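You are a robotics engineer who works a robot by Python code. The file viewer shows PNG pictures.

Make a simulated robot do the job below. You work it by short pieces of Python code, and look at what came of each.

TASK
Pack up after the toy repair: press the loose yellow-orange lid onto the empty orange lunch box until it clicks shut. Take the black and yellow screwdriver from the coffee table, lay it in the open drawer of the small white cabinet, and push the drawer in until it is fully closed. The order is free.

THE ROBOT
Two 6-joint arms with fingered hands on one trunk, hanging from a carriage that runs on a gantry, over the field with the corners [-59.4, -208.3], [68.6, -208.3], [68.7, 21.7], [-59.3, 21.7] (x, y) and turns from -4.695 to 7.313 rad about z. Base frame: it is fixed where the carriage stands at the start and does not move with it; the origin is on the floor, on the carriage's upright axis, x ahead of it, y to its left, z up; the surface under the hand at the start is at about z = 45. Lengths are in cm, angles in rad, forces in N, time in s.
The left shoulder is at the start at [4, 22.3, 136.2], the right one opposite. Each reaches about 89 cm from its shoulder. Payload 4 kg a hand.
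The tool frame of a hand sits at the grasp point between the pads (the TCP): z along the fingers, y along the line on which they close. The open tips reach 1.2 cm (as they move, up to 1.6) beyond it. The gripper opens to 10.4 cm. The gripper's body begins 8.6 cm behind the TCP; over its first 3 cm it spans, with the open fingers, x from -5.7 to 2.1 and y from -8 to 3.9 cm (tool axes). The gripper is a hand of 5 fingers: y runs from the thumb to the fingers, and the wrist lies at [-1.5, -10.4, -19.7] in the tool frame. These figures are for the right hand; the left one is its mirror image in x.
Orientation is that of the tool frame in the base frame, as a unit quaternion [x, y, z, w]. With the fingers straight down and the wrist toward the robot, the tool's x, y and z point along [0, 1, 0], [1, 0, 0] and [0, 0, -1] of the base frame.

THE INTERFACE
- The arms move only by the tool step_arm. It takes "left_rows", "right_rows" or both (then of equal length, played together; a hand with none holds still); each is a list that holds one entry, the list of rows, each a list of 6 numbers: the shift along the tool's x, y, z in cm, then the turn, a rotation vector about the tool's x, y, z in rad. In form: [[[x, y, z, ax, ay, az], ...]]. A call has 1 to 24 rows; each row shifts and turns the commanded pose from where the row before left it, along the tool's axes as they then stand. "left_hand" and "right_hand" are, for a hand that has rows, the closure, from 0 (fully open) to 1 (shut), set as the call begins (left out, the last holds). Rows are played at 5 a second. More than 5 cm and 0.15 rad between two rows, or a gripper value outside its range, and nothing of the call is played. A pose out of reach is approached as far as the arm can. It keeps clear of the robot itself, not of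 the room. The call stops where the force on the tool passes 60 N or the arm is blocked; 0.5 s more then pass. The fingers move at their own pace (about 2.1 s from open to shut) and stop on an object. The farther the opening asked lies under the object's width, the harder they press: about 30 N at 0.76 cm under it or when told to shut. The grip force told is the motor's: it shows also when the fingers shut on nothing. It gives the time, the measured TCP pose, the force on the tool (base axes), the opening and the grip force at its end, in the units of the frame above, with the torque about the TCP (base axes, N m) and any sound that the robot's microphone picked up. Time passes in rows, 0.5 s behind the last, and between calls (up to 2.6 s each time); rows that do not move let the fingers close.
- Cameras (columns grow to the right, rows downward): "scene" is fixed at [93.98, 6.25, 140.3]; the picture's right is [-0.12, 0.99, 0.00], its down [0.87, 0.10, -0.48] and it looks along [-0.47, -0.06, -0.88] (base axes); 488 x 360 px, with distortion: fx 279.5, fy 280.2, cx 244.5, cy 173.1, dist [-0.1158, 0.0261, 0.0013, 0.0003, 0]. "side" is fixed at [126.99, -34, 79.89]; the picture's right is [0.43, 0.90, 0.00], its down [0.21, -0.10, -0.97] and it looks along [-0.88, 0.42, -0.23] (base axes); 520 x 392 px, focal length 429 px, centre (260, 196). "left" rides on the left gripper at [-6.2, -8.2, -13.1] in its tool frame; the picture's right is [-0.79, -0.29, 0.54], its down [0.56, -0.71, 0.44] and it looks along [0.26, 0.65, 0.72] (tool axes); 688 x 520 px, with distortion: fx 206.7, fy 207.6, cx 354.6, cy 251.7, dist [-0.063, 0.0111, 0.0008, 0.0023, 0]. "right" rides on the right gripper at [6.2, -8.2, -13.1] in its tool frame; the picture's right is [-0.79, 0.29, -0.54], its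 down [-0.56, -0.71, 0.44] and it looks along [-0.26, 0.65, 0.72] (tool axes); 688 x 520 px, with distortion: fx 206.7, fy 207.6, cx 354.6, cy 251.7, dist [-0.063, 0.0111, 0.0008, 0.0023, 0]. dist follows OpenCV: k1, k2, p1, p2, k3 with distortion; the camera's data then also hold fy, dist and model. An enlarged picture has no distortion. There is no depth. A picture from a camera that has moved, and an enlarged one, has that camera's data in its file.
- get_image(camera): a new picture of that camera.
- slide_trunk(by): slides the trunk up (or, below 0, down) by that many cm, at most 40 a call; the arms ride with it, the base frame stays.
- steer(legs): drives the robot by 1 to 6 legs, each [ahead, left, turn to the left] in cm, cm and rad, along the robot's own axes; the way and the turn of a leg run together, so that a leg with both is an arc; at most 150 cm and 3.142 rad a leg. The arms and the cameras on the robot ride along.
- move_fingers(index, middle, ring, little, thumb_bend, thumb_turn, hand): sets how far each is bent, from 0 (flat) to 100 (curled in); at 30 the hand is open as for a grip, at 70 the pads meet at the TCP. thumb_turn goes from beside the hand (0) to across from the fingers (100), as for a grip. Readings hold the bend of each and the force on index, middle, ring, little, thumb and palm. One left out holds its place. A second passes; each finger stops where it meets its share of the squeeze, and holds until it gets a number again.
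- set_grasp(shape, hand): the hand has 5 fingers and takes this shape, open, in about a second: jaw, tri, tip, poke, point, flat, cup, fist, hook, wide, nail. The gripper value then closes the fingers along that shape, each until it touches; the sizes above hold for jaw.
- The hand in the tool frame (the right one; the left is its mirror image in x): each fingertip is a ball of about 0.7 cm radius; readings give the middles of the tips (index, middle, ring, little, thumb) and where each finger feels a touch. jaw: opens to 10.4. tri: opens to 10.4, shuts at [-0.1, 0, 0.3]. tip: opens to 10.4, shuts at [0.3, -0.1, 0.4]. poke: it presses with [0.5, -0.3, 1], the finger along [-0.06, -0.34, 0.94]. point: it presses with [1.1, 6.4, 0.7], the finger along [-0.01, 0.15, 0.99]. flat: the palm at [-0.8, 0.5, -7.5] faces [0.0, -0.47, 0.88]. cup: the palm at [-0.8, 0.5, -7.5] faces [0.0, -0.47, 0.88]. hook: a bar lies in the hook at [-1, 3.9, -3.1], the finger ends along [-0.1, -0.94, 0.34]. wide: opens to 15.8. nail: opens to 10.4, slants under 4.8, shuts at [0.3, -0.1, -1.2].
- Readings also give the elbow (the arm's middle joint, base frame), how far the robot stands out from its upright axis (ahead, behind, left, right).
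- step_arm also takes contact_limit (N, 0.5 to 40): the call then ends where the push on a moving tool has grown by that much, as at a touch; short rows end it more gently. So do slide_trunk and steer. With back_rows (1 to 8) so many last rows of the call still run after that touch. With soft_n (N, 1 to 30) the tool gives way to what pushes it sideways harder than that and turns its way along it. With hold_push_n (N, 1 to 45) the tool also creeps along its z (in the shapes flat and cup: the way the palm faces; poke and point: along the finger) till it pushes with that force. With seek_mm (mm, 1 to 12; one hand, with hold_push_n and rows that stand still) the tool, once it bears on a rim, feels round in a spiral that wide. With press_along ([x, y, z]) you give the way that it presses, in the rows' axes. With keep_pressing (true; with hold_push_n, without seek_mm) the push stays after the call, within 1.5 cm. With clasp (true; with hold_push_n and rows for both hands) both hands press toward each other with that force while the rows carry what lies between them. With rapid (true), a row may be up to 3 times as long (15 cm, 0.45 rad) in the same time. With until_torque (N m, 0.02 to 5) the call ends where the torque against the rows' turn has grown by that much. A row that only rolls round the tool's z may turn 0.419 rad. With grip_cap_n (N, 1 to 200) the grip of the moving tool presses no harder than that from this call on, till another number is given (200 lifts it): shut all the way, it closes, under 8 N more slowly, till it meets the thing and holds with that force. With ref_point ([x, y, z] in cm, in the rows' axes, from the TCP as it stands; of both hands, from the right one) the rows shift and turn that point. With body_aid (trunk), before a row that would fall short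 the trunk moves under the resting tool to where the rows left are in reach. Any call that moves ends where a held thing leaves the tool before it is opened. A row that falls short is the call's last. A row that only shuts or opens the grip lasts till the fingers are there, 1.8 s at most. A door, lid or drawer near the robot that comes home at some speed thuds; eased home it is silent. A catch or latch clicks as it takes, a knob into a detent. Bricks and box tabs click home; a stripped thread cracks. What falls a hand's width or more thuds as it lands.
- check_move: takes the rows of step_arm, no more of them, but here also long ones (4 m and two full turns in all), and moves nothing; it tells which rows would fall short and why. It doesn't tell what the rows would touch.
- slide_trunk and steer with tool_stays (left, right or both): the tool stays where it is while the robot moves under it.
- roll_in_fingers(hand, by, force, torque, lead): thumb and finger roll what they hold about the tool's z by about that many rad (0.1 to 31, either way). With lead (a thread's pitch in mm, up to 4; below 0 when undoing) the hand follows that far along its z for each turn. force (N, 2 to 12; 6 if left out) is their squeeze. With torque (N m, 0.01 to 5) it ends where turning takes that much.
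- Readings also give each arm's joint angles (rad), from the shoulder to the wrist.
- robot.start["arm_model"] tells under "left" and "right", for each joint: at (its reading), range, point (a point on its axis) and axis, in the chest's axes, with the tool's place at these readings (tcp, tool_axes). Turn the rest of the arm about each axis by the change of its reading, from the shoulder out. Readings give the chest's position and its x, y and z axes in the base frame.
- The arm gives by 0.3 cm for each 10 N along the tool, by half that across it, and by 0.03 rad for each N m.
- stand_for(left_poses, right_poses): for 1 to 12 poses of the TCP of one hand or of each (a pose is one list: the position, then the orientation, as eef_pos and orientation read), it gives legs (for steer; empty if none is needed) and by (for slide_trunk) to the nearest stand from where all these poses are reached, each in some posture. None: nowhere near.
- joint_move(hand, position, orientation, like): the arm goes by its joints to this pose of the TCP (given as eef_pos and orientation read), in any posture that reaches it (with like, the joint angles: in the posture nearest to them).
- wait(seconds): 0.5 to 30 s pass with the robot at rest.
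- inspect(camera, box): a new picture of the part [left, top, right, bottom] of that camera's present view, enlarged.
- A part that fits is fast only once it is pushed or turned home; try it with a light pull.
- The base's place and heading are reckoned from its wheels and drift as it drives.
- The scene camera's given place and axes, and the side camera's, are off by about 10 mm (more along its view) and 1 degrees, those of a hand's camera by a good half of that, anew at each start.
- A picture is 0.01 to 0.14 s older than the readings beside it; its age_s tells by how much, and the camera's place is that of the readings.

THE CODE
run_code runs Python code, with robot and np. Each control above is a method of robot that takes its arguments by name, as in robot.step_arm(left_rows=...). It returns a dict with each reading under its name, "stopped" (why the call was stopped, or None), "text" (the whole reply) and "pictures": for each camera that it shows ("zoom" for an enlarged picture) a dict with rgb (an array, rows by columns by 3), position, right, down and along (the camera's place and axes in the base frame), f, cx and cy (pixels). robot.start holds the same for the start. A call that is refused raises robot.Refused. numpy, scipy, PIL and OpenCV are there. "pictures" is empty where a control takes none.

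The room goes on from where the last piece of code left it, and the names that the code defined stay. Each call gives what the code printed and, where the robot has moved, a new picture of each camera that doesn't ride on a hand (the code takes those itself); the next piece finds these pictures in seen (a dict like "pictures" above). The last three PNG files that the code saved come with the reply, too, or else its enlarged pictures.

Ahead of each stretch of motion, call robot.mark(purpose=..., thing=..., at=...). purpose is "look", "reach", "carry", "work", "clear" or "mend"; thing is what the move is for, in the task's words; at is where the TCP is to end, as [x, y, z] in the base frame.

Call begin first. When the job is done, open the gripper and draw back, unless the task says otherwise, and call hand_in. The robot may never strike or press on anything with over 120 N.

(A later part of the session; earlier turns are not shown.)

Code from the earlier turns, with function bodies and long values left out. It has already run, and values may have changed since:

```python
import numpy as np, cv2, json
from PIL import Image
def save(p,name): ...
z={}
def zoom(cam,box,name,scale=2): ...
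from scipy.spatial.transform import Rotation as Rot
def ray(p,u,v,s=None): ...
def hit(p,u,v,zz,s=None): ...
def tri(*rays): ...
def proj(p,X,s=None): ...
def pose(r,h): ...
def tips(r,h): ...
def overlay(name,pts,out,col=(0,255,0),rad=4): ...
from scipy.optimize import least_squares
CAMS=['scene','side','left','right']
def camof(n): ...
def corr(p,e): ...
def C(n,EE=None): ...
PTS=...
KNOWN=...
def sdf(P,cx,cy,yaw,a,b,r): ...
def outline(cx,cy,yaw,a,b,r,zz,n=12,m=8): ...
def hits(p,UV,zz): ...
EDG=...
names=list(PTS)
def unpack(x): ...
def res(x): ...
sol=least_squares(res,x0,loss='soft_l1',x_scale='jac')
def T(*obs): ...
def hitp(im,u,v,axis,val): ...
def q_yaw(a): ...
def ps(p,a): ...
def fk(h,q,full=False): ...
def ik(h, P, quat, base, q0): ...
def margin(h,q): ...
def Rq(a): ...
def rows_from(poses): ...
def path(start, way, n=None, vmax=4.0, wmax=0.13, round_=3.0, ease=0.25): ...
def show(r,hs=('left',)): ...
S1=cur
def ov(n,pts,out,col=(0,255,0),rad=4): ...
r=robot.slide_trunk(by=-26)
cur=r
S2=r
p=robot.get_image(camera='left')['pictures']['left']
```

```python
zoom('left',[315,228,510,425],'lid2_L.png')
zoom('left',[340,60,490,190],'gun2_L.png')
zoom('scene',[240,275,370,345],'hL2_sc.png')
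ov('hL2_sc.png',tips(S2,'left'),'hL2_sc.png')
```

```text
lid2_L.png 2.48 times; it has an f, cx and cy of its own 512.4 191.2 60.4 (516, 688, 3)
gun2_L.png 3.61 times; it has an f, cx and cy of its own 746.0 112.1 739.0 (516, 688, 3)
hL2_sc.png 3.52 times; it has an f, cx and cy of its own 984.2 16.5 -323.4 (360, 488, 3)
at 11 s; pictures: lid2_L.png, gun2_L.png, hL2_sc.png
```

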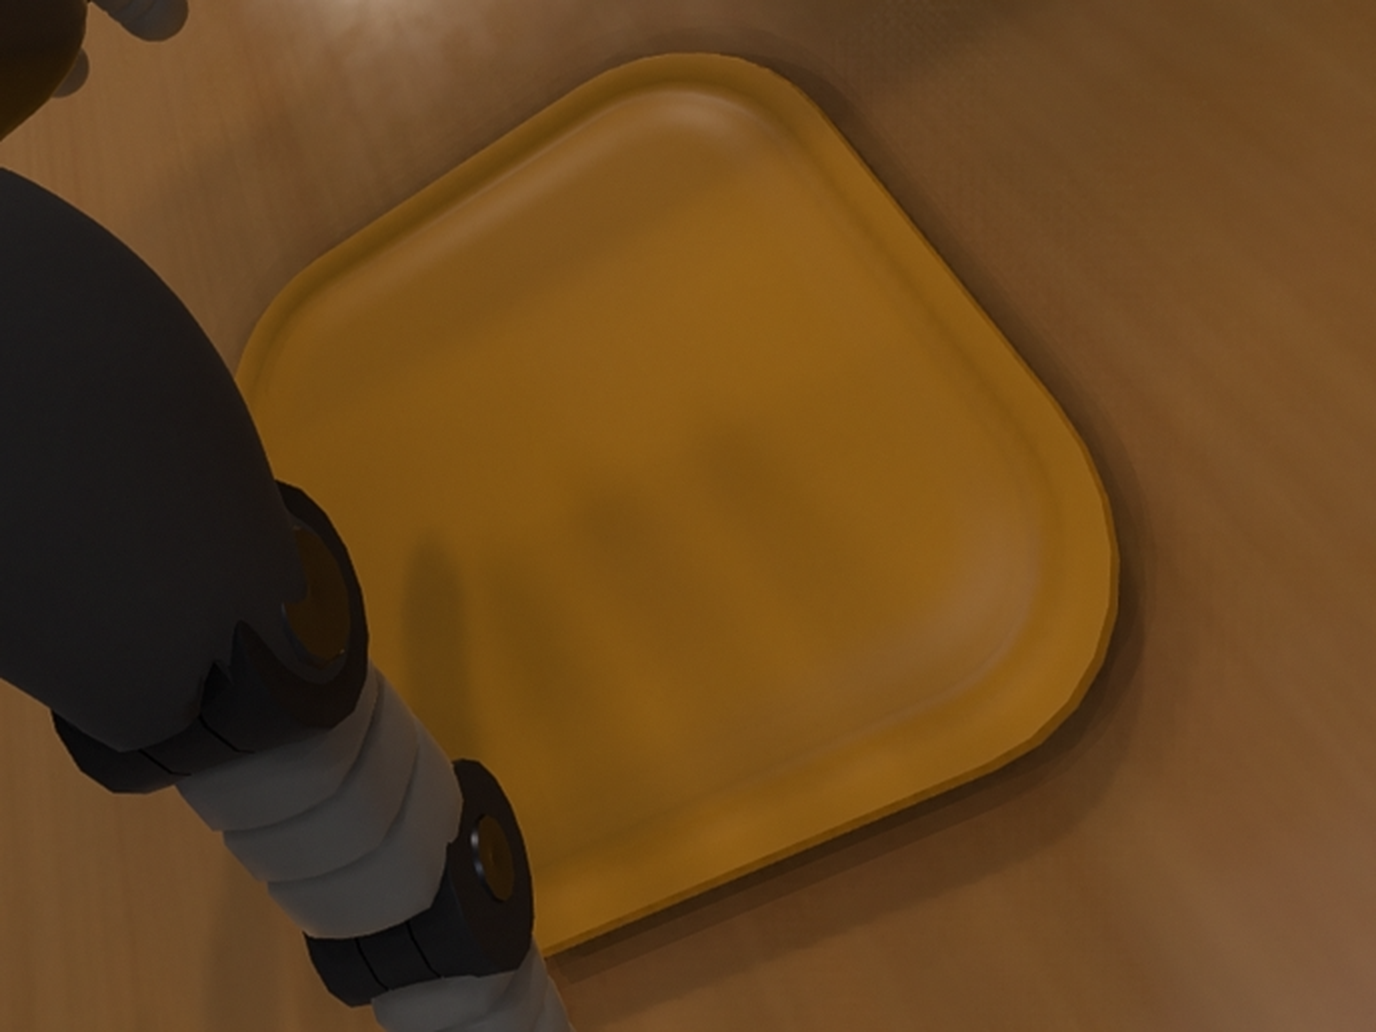

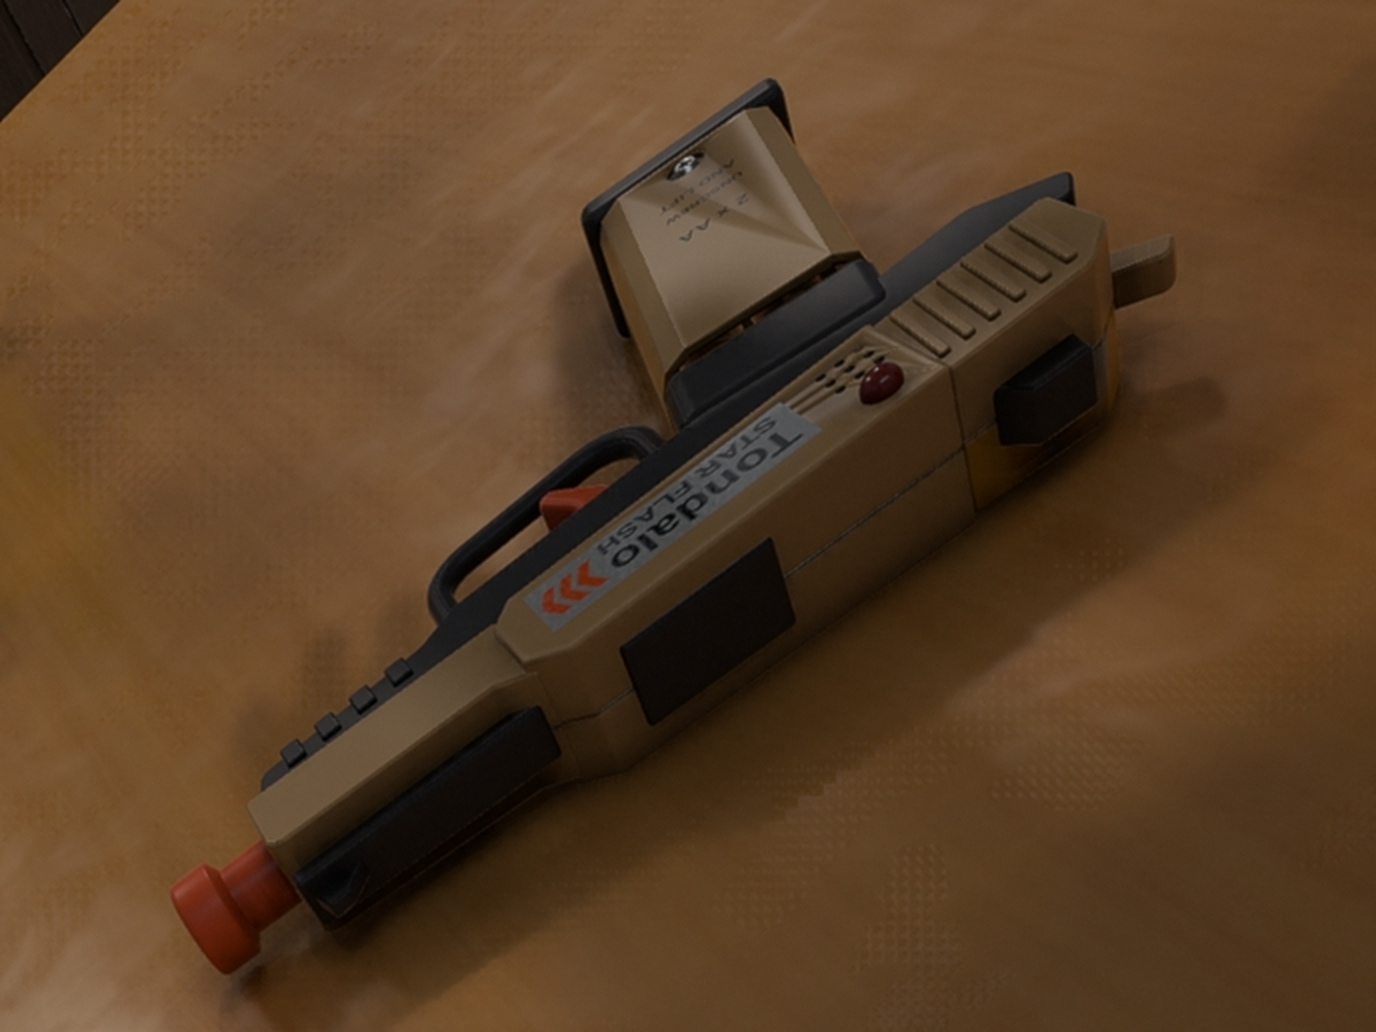

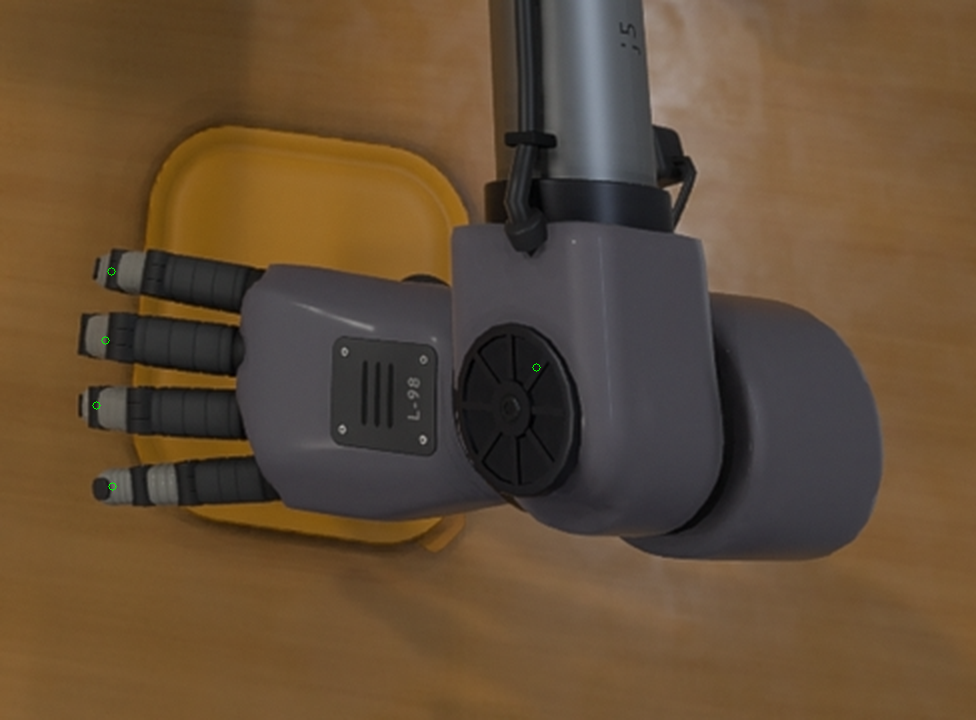

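```python
for k,uv in dict(screw=(674,173),btn=(894,548),A=(840,574),B=(799,526),C=(592,714),D=(559,664)).items(): PTS[k]['gun1_L']=uv
for k,uv in dict(screw=(685,165),btn=(881,383),A=(822,430),B=(781,403),C=(553,631),D=(525,597)).items(): PTS[k]['gun2_L']=uv
PTS['tip']['sd1_L']=(1169,83); PTS['hole']['sd1_L']=(390,856)
EDG[('lidtop','lid1_L')]=[(670,87),(760,108),(830,168),(950,326),(1060,478),(1097,590),(1060,702),(980,757),(850,812),(700,872),(590,906),(490,881),(410,808),(320,615),(262,482),(240,390),(290,277),(400,211),(550,128)]
EDG[('lidtop','lid2_L')]=[(690,52),(780,76),(900,210),(1040,388),(1110,520),(1100,650),(1030,740),(850,822),(600,928),(250,340),(300,274),(450,175),(600,75)]
EDG[('boxtop','box1_L')]=[(710,150),(850,173),(1050,226),(1200,268),(1280,313),(1303,365),(1250,453),(1100,546),(900,670),(750,764),(570,806),(430,778),(280,700),(120,616),(77,550),(130,460),(300,338),(480,210),(600,163)]
T1=tips(S1,'left');T2=tips(S2,'left')
KNOWN2=[('hL1_sd',T1[0],(217,592)),('hL1_sd',T1[1],(407,592)),('hL1_sd',T1[2],(625,550)),('hL1_sd',T1[3],(972,310)),
('hL2_sd',T2[0],(602,353)),('hL2_sd',T2[1],(672,395)),('hL2_sd',T2[2],(750,420)),('hL2_sd',T2[3],(877,380)),
('hL1_sc',T1[0],(270,181)),('hL1_sc',T1[3],(274,589)),('hL2_sc',T2[3],(112,487)),('hL2_sc',T2[0],(112,270))]
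START=['gun_L','gun_R','sd_L','lid_L','lid_R','box_L','box_R']
VIEWS={'gun_L':0,'sd_L':0,'lid_L':0,'box_L':0,'gun1_L':1,'sd1_L':1,'lid1_L':1,'box1_L':1,'gun2_L':2,'lid2_L':2}
def drift(X,d):
    return Rot.from_euler('z',d[2]).apply(X)+[d[0],d[1],0]
def unpack2(x):
    EE={c:x[6*i:6*i+6] for i,c in enumerate(CAMS)}
    return EE,x[24:31],x[31:39],x[39:42],x[42:60].reshape(3,6),x[60:64],x[64:].reshape(-1,3)
def mkcam(n,EE,d,V,fs):
    e=EE[camof(n)]+(V[VIEWS[n]] if n in VIEWS else 0)
    p=corr(z[n+'.png'],e); p['f']=p['f']*(1+fs[CAMS.index(camof(n))])
    if n in START:
        p['position']=drift(p['position'],d); Rz=Rot.from_euler('z',d[2])
        for k in('right','down','along'): p[k]=Rz.apply(p[k])
    return p
def res2(x):
    EE,box,lid,d,V,fs,P=unpack2(x); R=[]; cache={}
    def cam(n):
        if n not in cache: cache[n]=mkcam(n,EE,d,V,fs)
        return cache[n]
    for c in CAMS:
        k=1 if c in('scene','side') else .6
        R+=list(EE[c][:3]/(np.array([.7,.7,1.5])*k))+list(EE[c][3:]/(0.012*k))
    R+=list(d/[.5,.5,.005])+list((V/[.06,.06,.06,.002,.002,.002]).ravel())+list(fs/FS)
    for n,X in zip(names,P):
        for im,uv in PTS[n].items(): R+=list((proj(cam(im),X)[0]-uv)/2.0)
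    for im,X,uv in [(a,drift(b,d),c) for a,b,c in KNOWN]+KNOWN2:
        p=cam(im); sig=0.15*p['f']*2/np.linalg.norm(X-p['position'])
        R+=list((proj(p,X)[0]-uv)/sig)
    for (o,im),UV in EDG.items():
        if o=='boxtop': R+=list(sdf(hits(cam(im),UV,box[6]),*box[:6])/0.08)
        elif o=='lidtop': R+=list(sdf(hits(cam(im),UV,lid[6]),*lid[:6])/0.08)
        else: R+=list(sdf(hits(cam(im),UV,lid[7]),*lid[:6])/0.12)
    return np.array(R)
np.set_printoptions(precision=3,suppress=True,linewidth=170)
for FS in (0.01,0.001):
    x0=np.r_[sol.x[:39],np.zeros(25),sol.x[39:]]
    sol2=least_squares(res2,x0,loss='soft_l1',x_scale='jac',max_nfev=25)
    E2,box2,lid2,d2,V2,fs2,P2=unpack2(sol2.x)
    print('FS',FS,'cost',sol2.cost);print(E2,d2,fs2);print(V2);print('box',box2);print('lid',lid2)
    print(dict(zip(names,P2))['tip'],dict(zip(names,P2))['hole'])
    cov=np.linalg.inv(sol2.jac.T@sol2.jac);print(np.sqrt(np.diag(cov))[24:42])
    if FS==0.01: keep=sol2.x.copy()
```

```text
FS 0.01 cost 48.31643585042467
{'scene': array([ 0.221, -0.357, -0.78 , -0.006, -0.012,  0.002]), 'side': array([-0.219,  0.701,  1.454,  0.008,  0.007,  0.006]), 'left': array([ 0.123, -0.591,  0.103,  0.001,  0.018, -0.004]), 'right': array([ 0.107, -0.85 ,  1.826,  0.002,  0.004,  0.006])} [ 0.026  0.192 -0.001] [-0.003  0.001  0.     0.003]
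[[ 0.012  0.04   0.001  0.     0.001 -0.   ]
 [-0.037 -0.025  0.033  0.    -0.002 -0.001]
 [ 0.024 -0.018 -0.034 -0.001  0.001  0.001]]
box [52.99   2.286  0.055 15.019 13.767  3.553 50.606]
lid [89.633 16.748  0.002 15.402 14.248  3.796 45.946 45.011]
[52.117 19.257 46.13 ] [68.701 24.281 47.602]
[0.077 0.125 0.005 0.045 0.044 0.075 0.056 0.066 0.073 0.005 0.047 0.039 0.068 0.057 0.067 0.088 0.216 0.002]
FS 0.001 cost 48.71430053773952
{'scene': array([ 0.218, -0.383, -1.022, -0.006, -0.012,  0.002]), 'side': array([-0.219,  0.694,  1.514,  0.008,  0.007,  0.006]), 'left': array([ 0.132, -0.595,  0.11 ,  0.001,  0.018, -0.004]), 'right': array([ 0.127, -0.877,  1.869,  0.001,  0.005,  0.006])} [ 0.023  0.199 -0.001] [-0.  0.  0.  0.]
[[ 0.008  0.042 -0.     0.     0.001 -0.   ]
 [-0.033 -0.027  0.038  0.    -0.002 -0.001]
 [ 0.025 -0.018 -0.036 -0.001  0.001  0.001]]
box [52.982  2.291  0.055 15.017 13.765  3.553 50.601]
lid [89.623 16.754  0.002 15.403 14.246  3.796 45.943 45.009]
[52.108 19.261 46.123] [68.693 24.285 47.596]
[0.076 0.125 0.005 0.043 0.043 0.074 0.054 0.064 0.072 0.005 0.045 0.039 0.068 0.057 0.066 0.083 0.215 0.002]
at 11 s; pictures: none, as the robot has not moved
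```

```python
E=E2; box=box2; lid=lid2
def move(way,h='left',hand=None,n=None,vmax=4.0,wmax=0.13,round_=3.0,ease=0.25,tail=0,quiet=False,**kw):
    global cur
    pp=path(pose(cur,h),way,n=n,vmax=vmax,wmax=wmax,round_=round_,ease=ease)
    rows=rows_from(pp)+[[0.]*6]*tail
    a={h+'_rows':[rows]}
    if hand is not None: a[h+'_hand']=hand
    r=robot.step_arm(**a,**kw); cur=r
    if not quiet: print(len(rows),'rows'); show(r,(h,))
    return r
def snap(n,cam='left'):
    p=robot.get_image(camera=cam)['pictures'][cam]; z[n]=p; p['scale']=2
    Image.fromarray(p['rgb']).resize((p['rgb'].shape[1]*2,p['rgb'].shape[0]*2),Image.LANCZOS).save(n)
Rg=Rot.from_euler('x',-0.010)*Rq(-90+np.degrees(lid[2]))
robot.mark(purpose='reach',thing='yellow-orange lid',at=[89.6,16.75,44.8])
r=move([([89.6,16.75,48.5],Rg),([89.6,16.75,45.1],Rg)],hand=0.035,vmax=1.6,round_=1.5,ease=0.3)
print(tips(cur,'left'))
zoom('side',[395,270,520,390],'g1_sd.png'); ov('g1_sd.png',tips(cur,'left'),'g1_sd.png')
zoom('left',[250,170,520,500],'g1_L.png')
```

```text
7 rows
stopped: None | t 12.9 | base [48.75, -13.8, 0.001] chest [48.82, -14.3, 110.4]
left {'eef_pos': [89.6, 16.44, 45.08], 'orientation': [1.0, 0.001, -0.001, 0.006], 'wrist_force': [0.1, 0.1, 0.6], 'torque': [0.01, 0.0, 0.0], 'grip_width': 15.46, 'grasp_force': 0.2, 'shape': 'wide', 'bend': [14.0, 16.0, 13.0, 0.0, 0.0, 96.0], 'finger forces': [0.0, 0.0, 0.0, 0.1, 0.1, 0.0], 'fingertips': [[-1.36, 8.31, -1.35], [1.06, 8.31, -1.35], [3.36, 8.34, -1.69], [5.95, 7.58, -3.73], [0.03, -8.39, -1.37]], 'joint angles': [0.262, 0.274, 0.0, 1.023, 0.932, -1.449, -1.845], 'elbow': [64.14, 17.47, 79.01]}
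left joints allow a turn about the tool's z of [0.873, -4.538]
[[88.259  8.144 46.532]
 [90.679  8.149 46.527]
 [92.98   8.128 46.863]
 [95.573  8.917 48.889]
 [89.616 24.846 46.349]]
g1_sd.png 3.27 times; it has an f, cx and cy of its own 1400.7 -329.3 -241.7 (392, 520, 3)
g1_L.png 1.46 times; it has an f, cx and cy of its own 301.2 297.4 124.0 (516, 688, 3)
at 13 s; pictures: scene, side, g1_sd.png, g1_L.png
```

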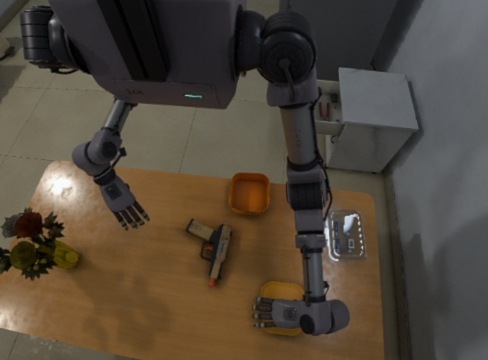

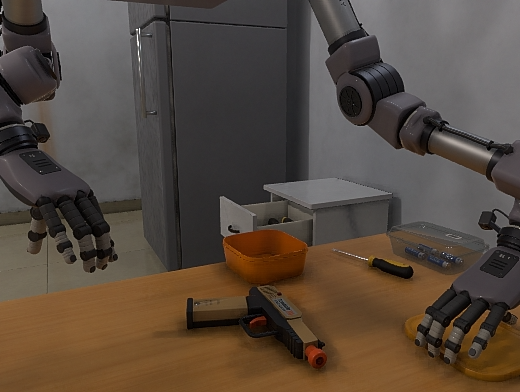

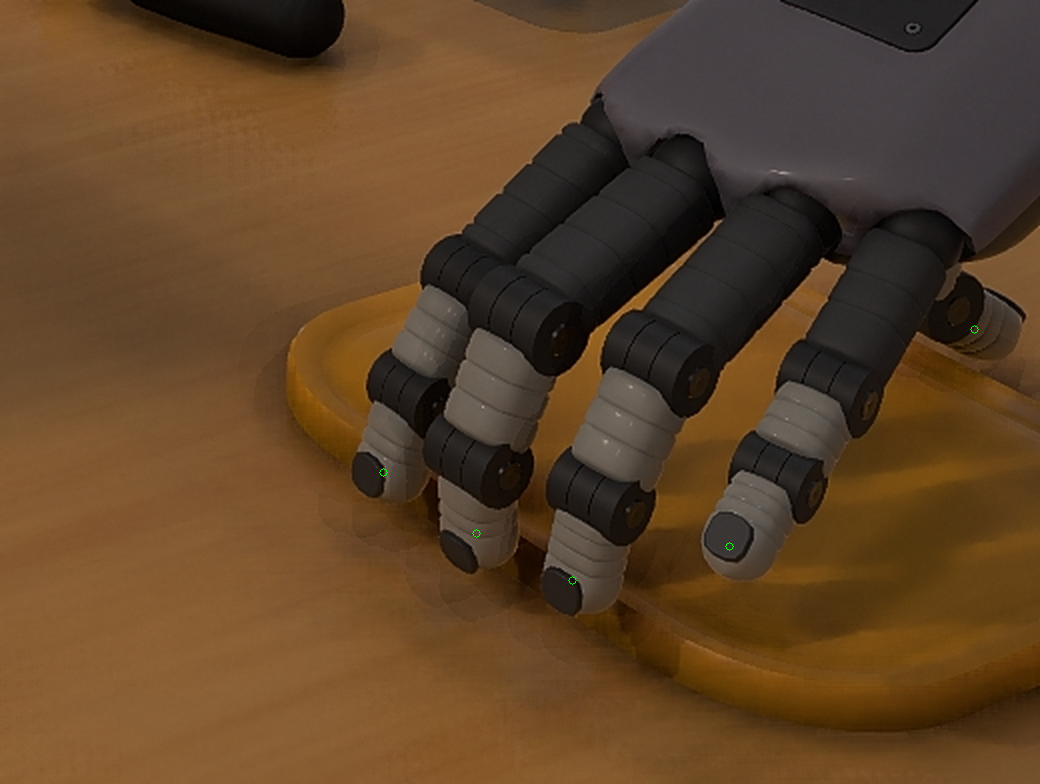

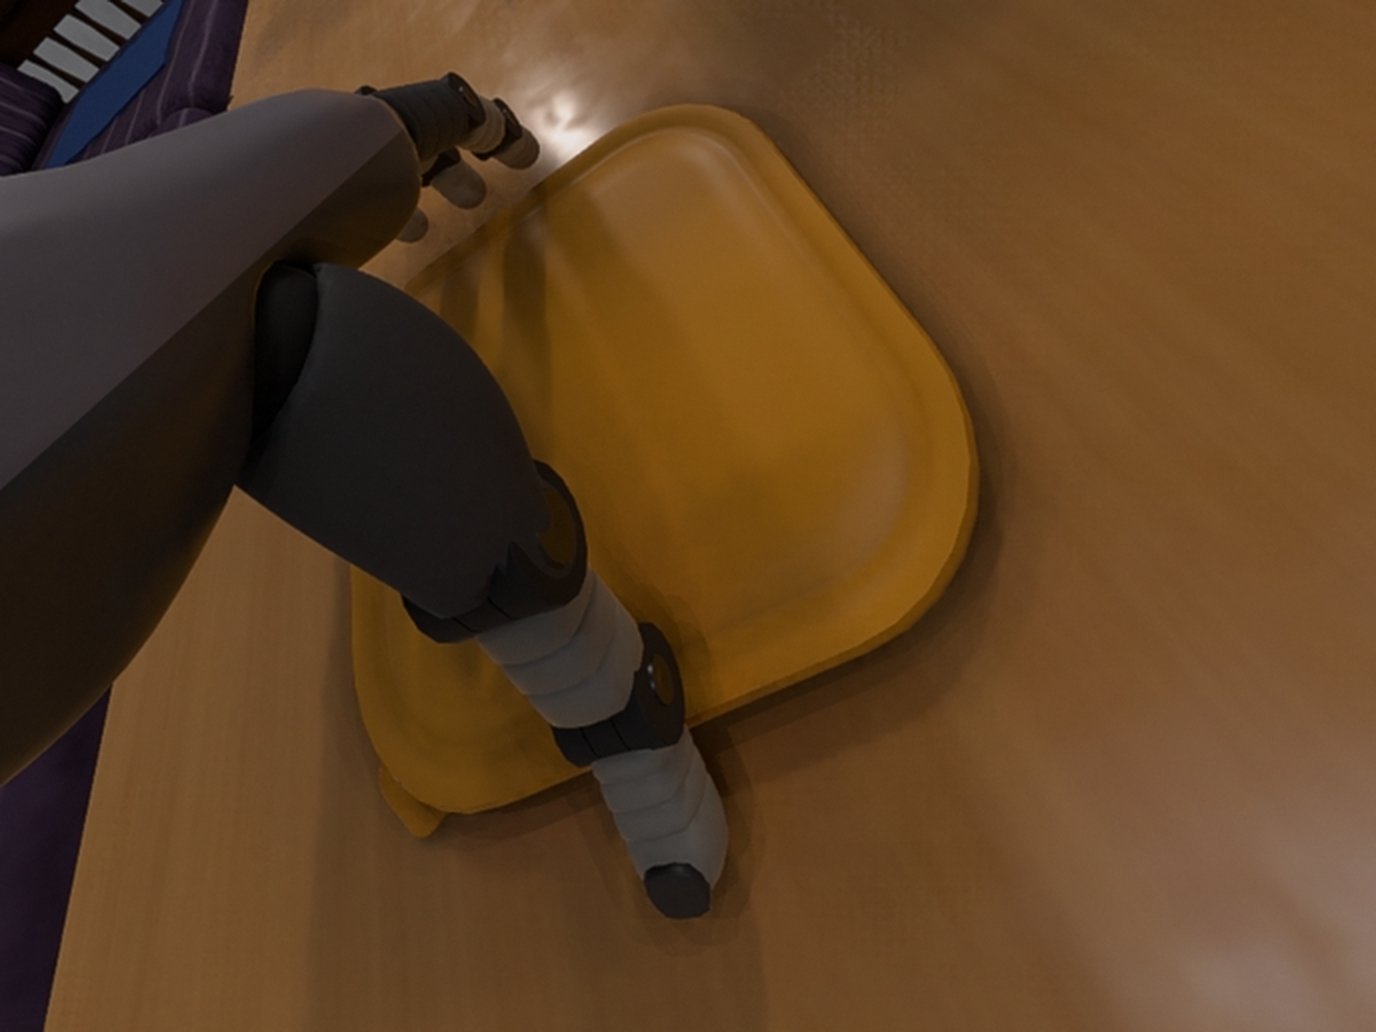

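```python
r=move([([89.6,16.7,44.68],Rg)],n=2,ease=0.01,contact_limit=3)
print(tips(cur,'left'))
robot.mark(purpose='reach',thing='yellow-orange lid',at=[89.6,16.7,44.7])
r=robot.step_arm(left_rows=[[[0]*6]*4],left_hand=0.3,grip_cap_n=14); cur=r; show(r)
print(tips(cur,'left'))
zoom('side',[395,270,520,390],'g2_sd.png'); ov('g2_sd.png',tips(cur,'left'),'g2_sd.png')
zoom('left',[250,170,520,500],'g2_L.png')
```

```text
2 rows
stopped: None | t 13.8 | base [48.75, -13.8, 0.001] chest [48.83, -14.3, 110.4]
left {'eef_pos': [89.69, 16.92, 44.44], 'orientation': [1.0, 0.001, 0.0, 0.006], 'wrist_force': [-0.3, -0.2, 0.0], 'torque': [0.03, 0.0, -0.01], 'grip_width': 15.46, 'grasp_force': 0.0, 'shape': 'wide', 'bend': [14.0, 16.0, 13.0, 0.0, 0.0, 96.0], 'finger forces': [0.1, 0.0, 0.1, 0.0, 0.2, 0.1], 'fingertips': [[-1.36, 8.31, -1.35], [1.06, 8.31, -1.35], [3.36, 8.34, -1.69], [5.95, 7.58, -3.73], [-0.03, -8.49, -1.38]], 'joint angles': [0.274, 0.278, 0.0, 0.99, 0.934, -1.436, -1.866], 'elbow': [65.01, 17.54, 79.16]}
left joints allow a turn about the tool's z of [0.698, -4.538]
[[88.347  8.624 45.89 ]
 [90.767  8.629 45.89 ]
 [93.067  8.608 46.23 ]
 [95.655  9.397 48.261]
 [89.643 25.426 45.718]]
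stopped: None | t 15.1 | base [48.75, -13.8, 0.001] chest [48.85, -14.28, 110.41]
left {'eef_pos': [89.73, 16.86, 44.81], 'orientation': [1.0, 0.001, 0.0, 0.005], 'wrist_force': [-0.8, -0.7, 8.4], 'mean force': [-0.68, -0.58, 4.76], 'torque': [0.07, 0.04, -0.06], 'grip_width': 14.18, 'grasp_force': 5.6, 'shape': 'wide', 'bend': [18.0, 20.0, 18.0, 17.0, 0.0, 96.0], 'finger forces': [4.3, 2.4, 1.9, 0.0, 7.9, 0.0], 'fingertips': [[-1.33, 7.69, -0.82], [0.99, 7.76, -0.79], [3.29, 7.68, -1.28], [5.76, 6.39, -2.52], [0.0, -8.08, -1.27]], 'touch': [[-1.27, 7.15, -0.95], [1.0, 7.29, -0.57], [3.36, 7.16, -0.87], None, [-0.19, -7.28, -1.15]], 'joint angles': [0.269, 0.279, 0.0, 1.009, 0.934, -1.445, -1.857], 'elbow': [64.36, 17.29, 79.3]}
left joints allow a turn about the tool's z of [0.698, -4.538]
[[88.415  9.176 45.707]
 [90.736  9.11  45.678]
 [93.035  9.2   46.167]
 [95.503 10.507 47.394]
 [89.714 24.952 45.999]]
g2_sd.png 3.27 times; it has an f, cx and cy of its own 1400.7 -329.3 -241.7 (392, 520, 3)
g2_L.png 1.46 times; it has an f, cx and cy of its own 301.2 297.4 124.0 (516, 688, 3)
at 15 s; pictures: scene, side, g2_sd.png, g2_L.png
```

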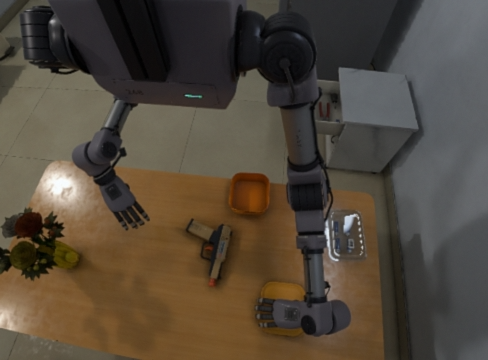

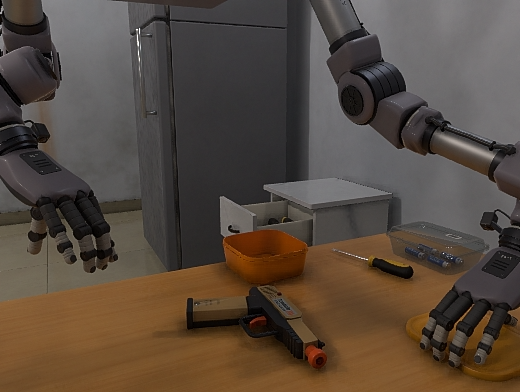

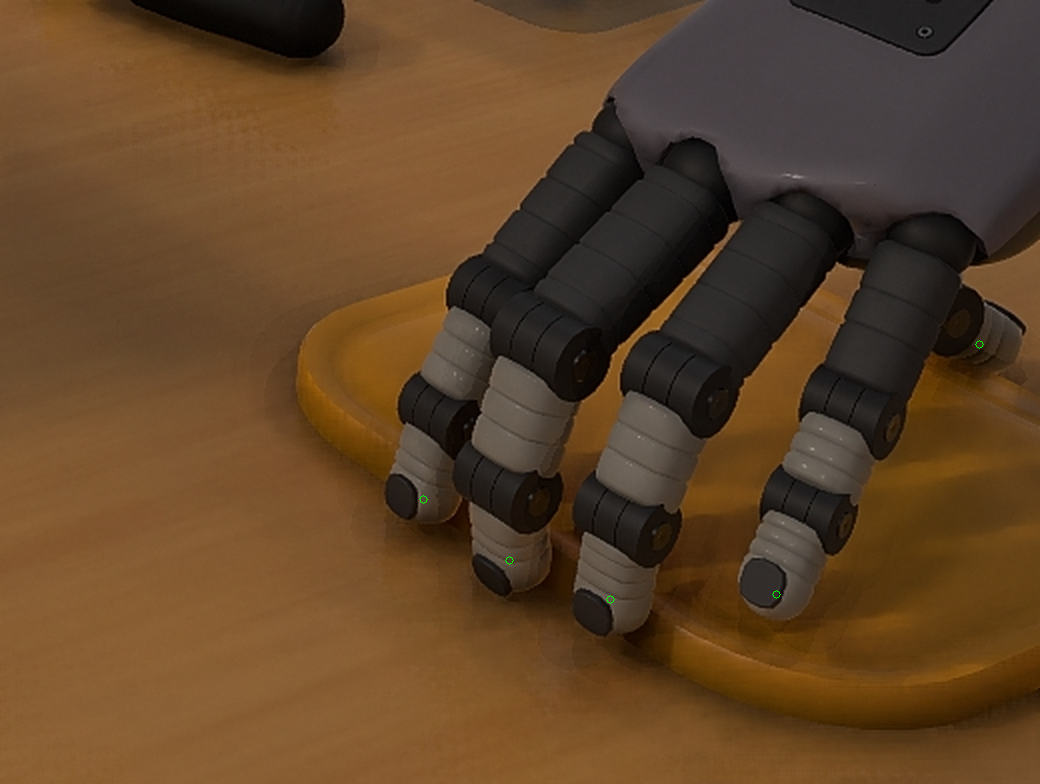

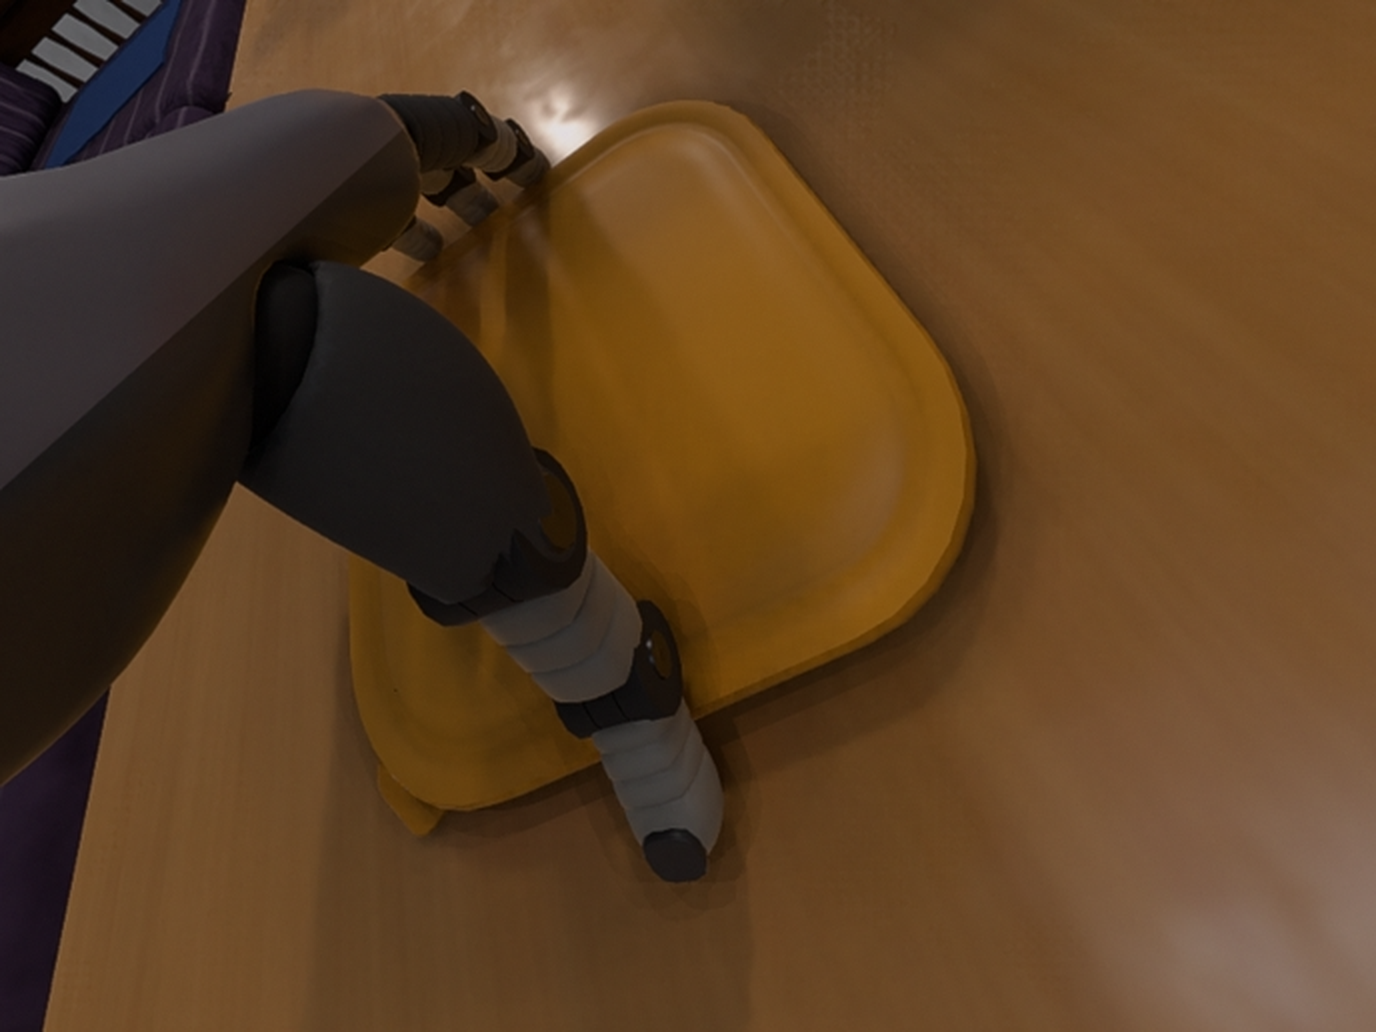

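```python
robot.mark(purpose='carry',thing='yellow-orange lid',at=[53.0,2.2,52.3])
p0,R0=pose(cur,'left')
r=move([(p0+[0,0,1.5],R0),(p0+[-1.0,-0.4,4.5],R0)],vmax=1.2,round_=1,ease=0.3)
print(tips(cur,'left'))
zoom('side',[385,240,520,375],'g3_sd.png')
zoom('left',[250,170,520,500],'g3_L.png')
```

```text
6 rows
stopped: stopped in row 5 (left hand): the held thing left the tool; the commanded pose is now the measured one | t 16.4 | base [48.75, -13.8, 0.001] chest [48.74, -14.27, 110.39]
left {'eef_pos': [89.44, 16.82, 46.93], 'orientation': [1.0, 0.002, 0.001, 0.004], 'wrist_force': [-0.3, 0.4, -0.2], 'torque': [-0.02, 0.03, 0.0], 'grip_width': 12.55, 'grasp_force': 0.1, 'shape': 'wide', 'bend': [26.0, 25.0, 23.0, 27.0, 0.0, 97.0], 'finger forces': [0.0, 0.1, 0.0, 0.0, 0.0, 0.0], 'fingertips': [[-1.22, 6.71, -0.2], [0.98, 6.91, -0.11], [3.21, 6.93, -0.47], [5.59, 5.77, -2.04], [0.05, -6.88, -0.31]], 'joint angles': [0.213, 0.297, 0.0, 1.155, 0.946, -1.494, -1.777], 'elbow': [62.29, 18.24, 78.88]}
left joints allow a turn about the tool's z of [1.396, -4.538]
stopped in row 5 (left hand) the held thing left the tool; the commanded pose is now the measured one
[[88.246 10.107 47.181]
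 [90.447  9.915 47.097]
 [92.677  9.907 47.462]
 [95.049 11.089 49.027]
 [89.462 23.702 47.185]]
g3_sd.png 2.90 times; it has an f, cx and cy of its own 1245.1 -235.0 -127.8 (392, 520, 3)
g3_L.png 1.46 times; it has an f, cx and cy of its own 301.2 297.4 124.0 (516, 688, 3)
at 17 s; pictures: scene, side, g3_sd.png, g3_L.png
```

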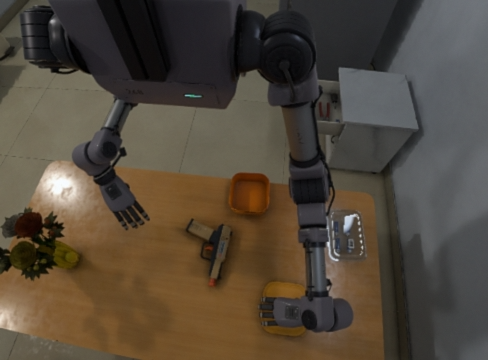

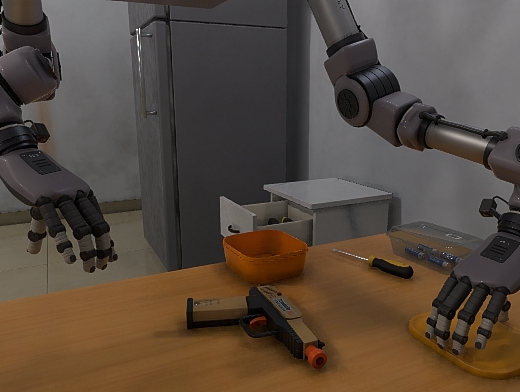

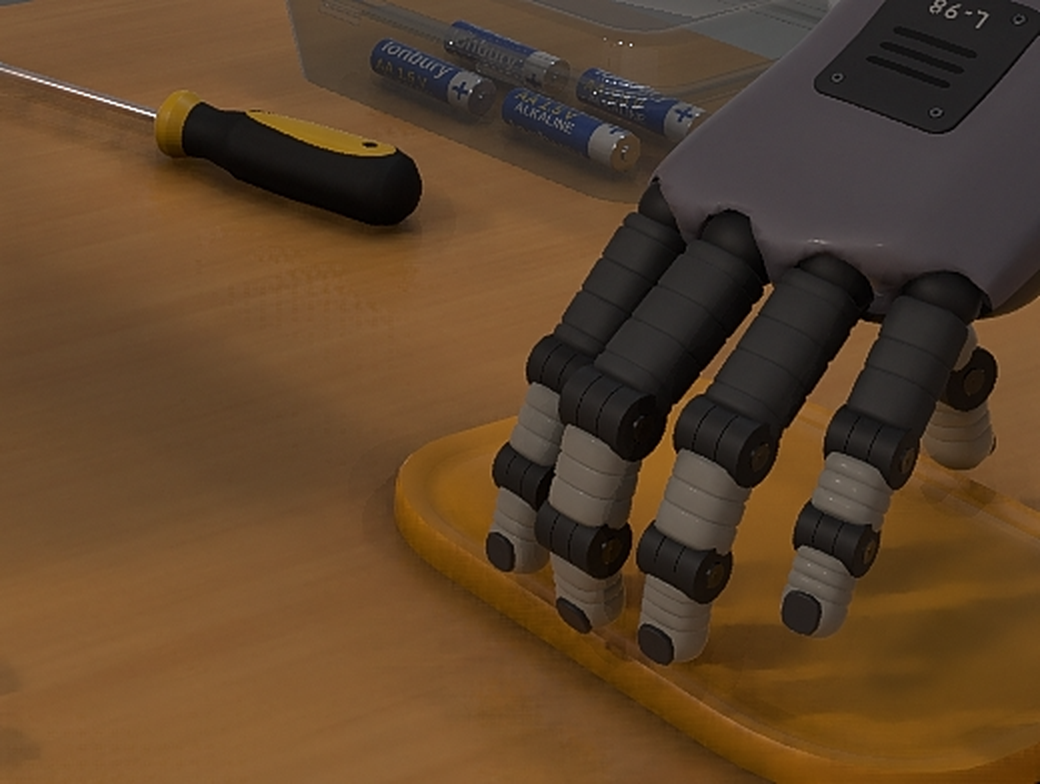

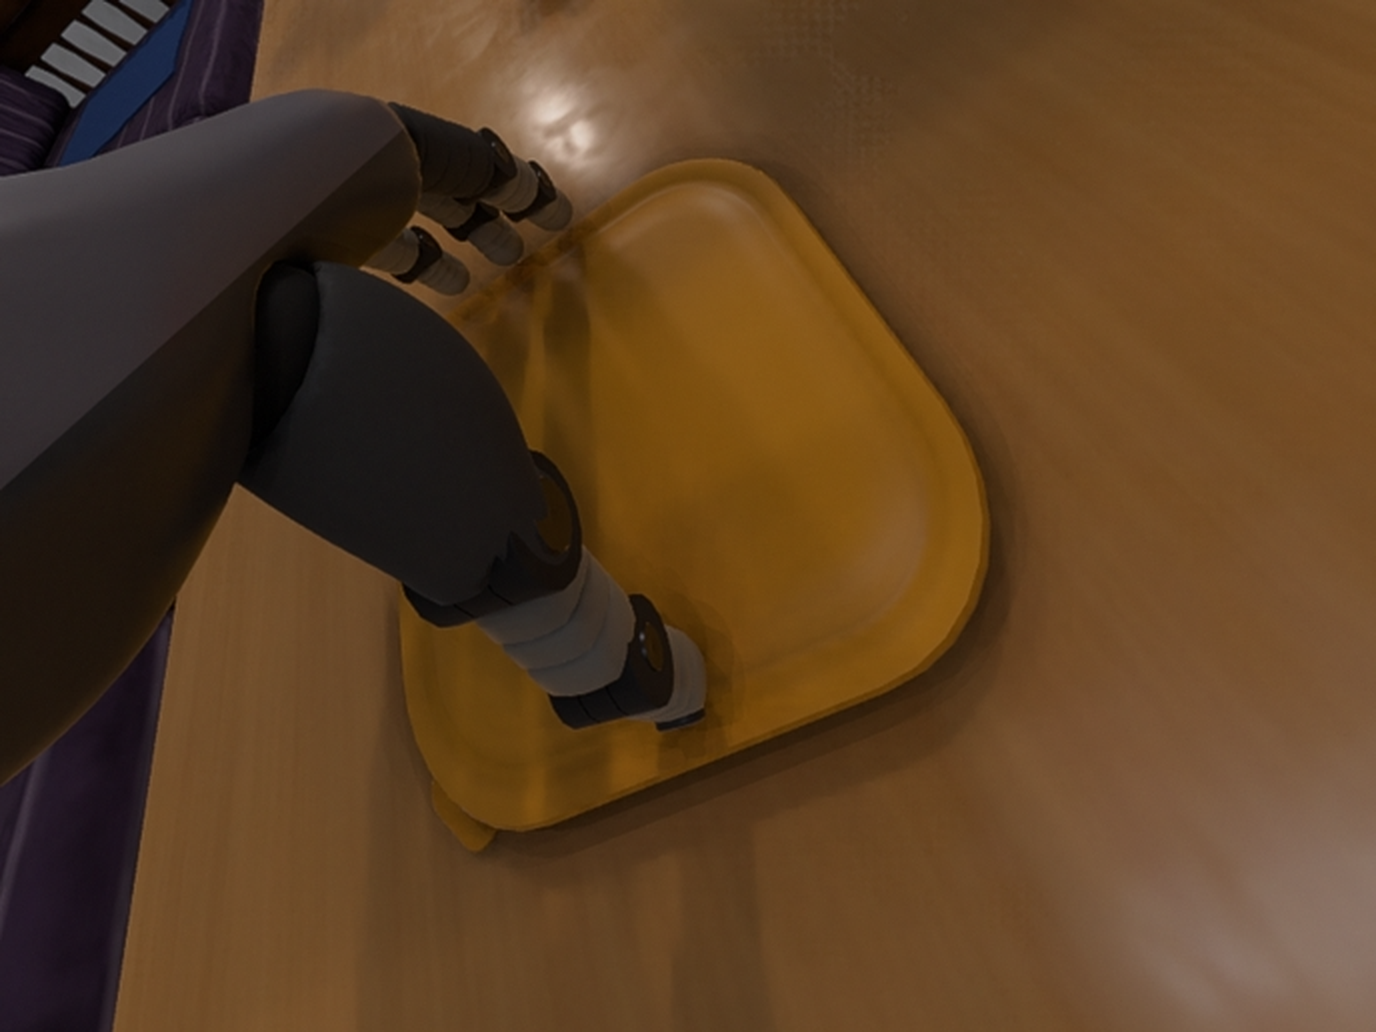

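```python
r=robot.get_image(camera='left'); print(r.keys()); print(r['text'])
p=r['pictures']['left']; print(p['position'])
p0,R0=pose(cur,'left'); print(p0+R0.apply([-6.2,-8.2,-13.1]))
def edgefit(n,o,zz,init,rng=14,free=(0,1,2),excl=None,thr=4,draw=None,chan=None):
    # snap model outline to colour edges
    p=C(n); im=np.array(Image.open(n).convert('RGB')).astype(np.float32)
    im=cv2.GaussianBlur(im,(0,0),1.5)
    f=(im[...,0]+im[...,1]*.6-im[...,2]*2.2) if chan is None else chan(im)
    P3=outline(*init[:6],zz); U=proj(p,P3); out=[]
    c=U.mean(0)
    for i in range(len(U)):
        t=U[(i+1)%len(U)]-U[i-1]; nn=np.array([t[1],-t[0]])/np.linalg.norm(t)
        if nn@(U[i]-c)<0: nn=-nn
        s=np.arange(-rng,rng+.1,.5); Q=U[i]+s[:,None]*nn
        if Q.min()<2 or Q[:,0].max()>im.shape[1]-3 or Q[:,1].max()>im.shape[0]-3: continue
        v=cv2.remap(f,Q[:,0].astype(np.float32)[None],Q[:,1].astype(np.float32)[None],cv2.INTER_LINEAR)[0]
        g=-np.gradient(v)*2; k=g.argmax()
        if g[k]>thr: out.append(Q[k])
    return np.array(out)
def fitlid(obs,init,zz):
    def f(x): return np.concatenate([sdf(hits(C(n),UV,zz),x[0],x[1],x[2],*init[3:6]) for n,UV in obs.items()])/0.04
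    s=least_squares(f,init[:3],loss='cauchy'); return s.x,np.median(np.abs(s.fun))*0.04
obs={'g3_L.png':[(700,158),(770,178),(850,278),(940,392),(985,500),(975,600),(920,676),(800,727),(650,783),(520,826),(440,790),(404,680),(620,195)]}
print(fitlid(obs,lid,lid[6]))
obs={'g3_sd.png':[(420,448),(398,475),(415,530),(520,612),(720,730),(470,427)]}
print(fitlid(obs,lid,lid[6]))
obs={'g1_L.png':[(690,104),(760,130),(850,238),(930,338),(975,450),(962,545),(905,627),(800,672),(720,705),(520,793),(450,810),(378,750),(352,640),(600,138)]}
print(fitlid(obs,lid,lid[6]))
zoom('scene',[245,272,320,345],'g3_sc.png')
```

```text
dict_keys(['stopped', 'text', 'taken', 'pictures'])
taken
[83.21 25.18 60.04]
[83.181 25.1   59.952]
(array([89.569, 17.659, -0.022]), np.float64(0.02066834663555861))
(array([89.526, 16.852,  0.065]), np.float64(0.058156751027656384))
(array([89.478, 16.772,  0.005]), np.float64(0.017191358415016733))
g3_sc.png 4.48 times; it has an f, cx and cy of its own 1252.7 65.0 -448.0 (360, 488, 3)
at 17 s; pictures: g3_sc.png
```

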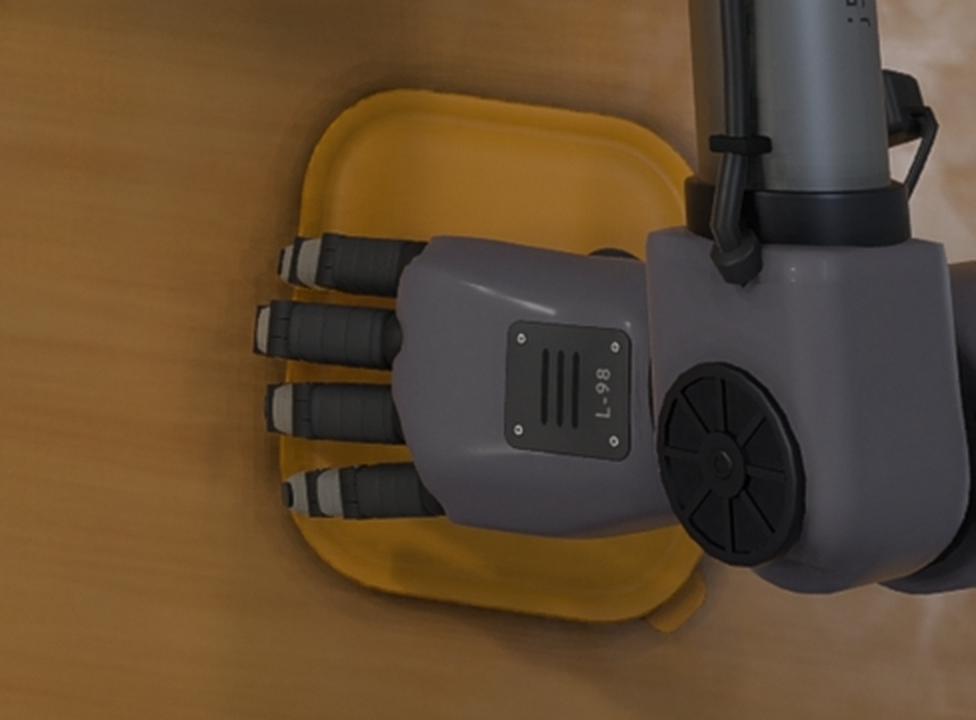

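```python
obs={'g3_sc.png':[(405,88),(510,100),(610,116),(670,153),(330,118),(303,200),(281,470),(320,555),(400,594),(500,610),(600,620),(670,592)]}
print(fitlid(obs,lid,lid[6]))
print(fitlid({'lid_sc.png':EDG[('lidtop','lid_sc')]},lid,lid[6]))
lx,ly,lyaw=89.62,17.63,-0.016
Rg=Rot.from_euler('z',lyaw)*Rot.from_euler('x',0.088)*Rq(-90)
ft=np.array([-0.2,8.53,-1.63])
def tcp_for(y_gap,zc): return np.array([lx-0.2-0.12,ly-7.125-0.7-y_gap,zc])-Rg.apply(ft)
print(tcp_for(0,45.7))
robot.mark(purpose='mend',thing='yellow-orange lid',at=[float(v) for v in tcp_for(0,45.7)])
r=move([(tcp_for(0.6,47.6),Rg),(tcp_for(0.55,46.0),Rg)],hand=0.0,n=7,round_=0.8,vmax=1.0,wmax=0.04,ease=0.3,tail=1,grip_cap_n=8)
print(tips(cur,'left'))
zoom('side',[395,270,520,390],'g4_sd.png'); ov('g4_sd.png',tips(cur,'left'),'g4_sd.png')
```

```text
(array([89.547, 17.527, -0.013]), np.float64(0.02961332457014154))
(array([89.612, 16.724,  0.003]), np.float64(0.03335293443919363))
[89.638 18.441 44.826]
8 rows
stopped: None | t 18.6 | base [48.75, -13.8, 0.001] chest [48.73, -14.22, 110.37]
left {'eef_pos': [89.59, 17.95, 45.12], 'orientation': [0.999, -0.009, -0.002, -0.045], 'wrist_force': [0.6, 0.7, 0.1], 'torque': [0.01, 0.0, 0.03], 'grip_width': 15.77, 'grasp_force': 0.1, 'shape': 'wide', 'bend': [12.0, 14.0, 11.0, 0.0, 0.0, 96.0], 'finger forces': [0.0, 0.1, 0.0, 0.0, 0.0, 0.1], 'fingertips': [[-1.33, 8.51, -1.72], [0.98, 8.65, -1.66], [3.38, 8.6, -2.08], [5.96, 7.83, -3.97], [0.03, -8.49, -1.41]], 'joint angles': [0.241, 0.26, 0.0, 1.084, 0.81, -1.454, -1.806], 'elbow': [63.51, 16.88, 78.52]}
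left joints allow a turn about the tool's z of [1.047, -4.363]
[[88.111  9.345 46.075]
 [90.418  9.17  45.991]
 [92.82   9.139 46.402]
 [95.419  9.69  48.342]
 [89.779 26.277 47.287]]
g4_sd.png 3.27 times; it has an f, cx and cy of its own 1400.7 -329.3 -241.7 (392, 520, 3)
at 19 s; pictures: scene, side, g4_sd.png
```

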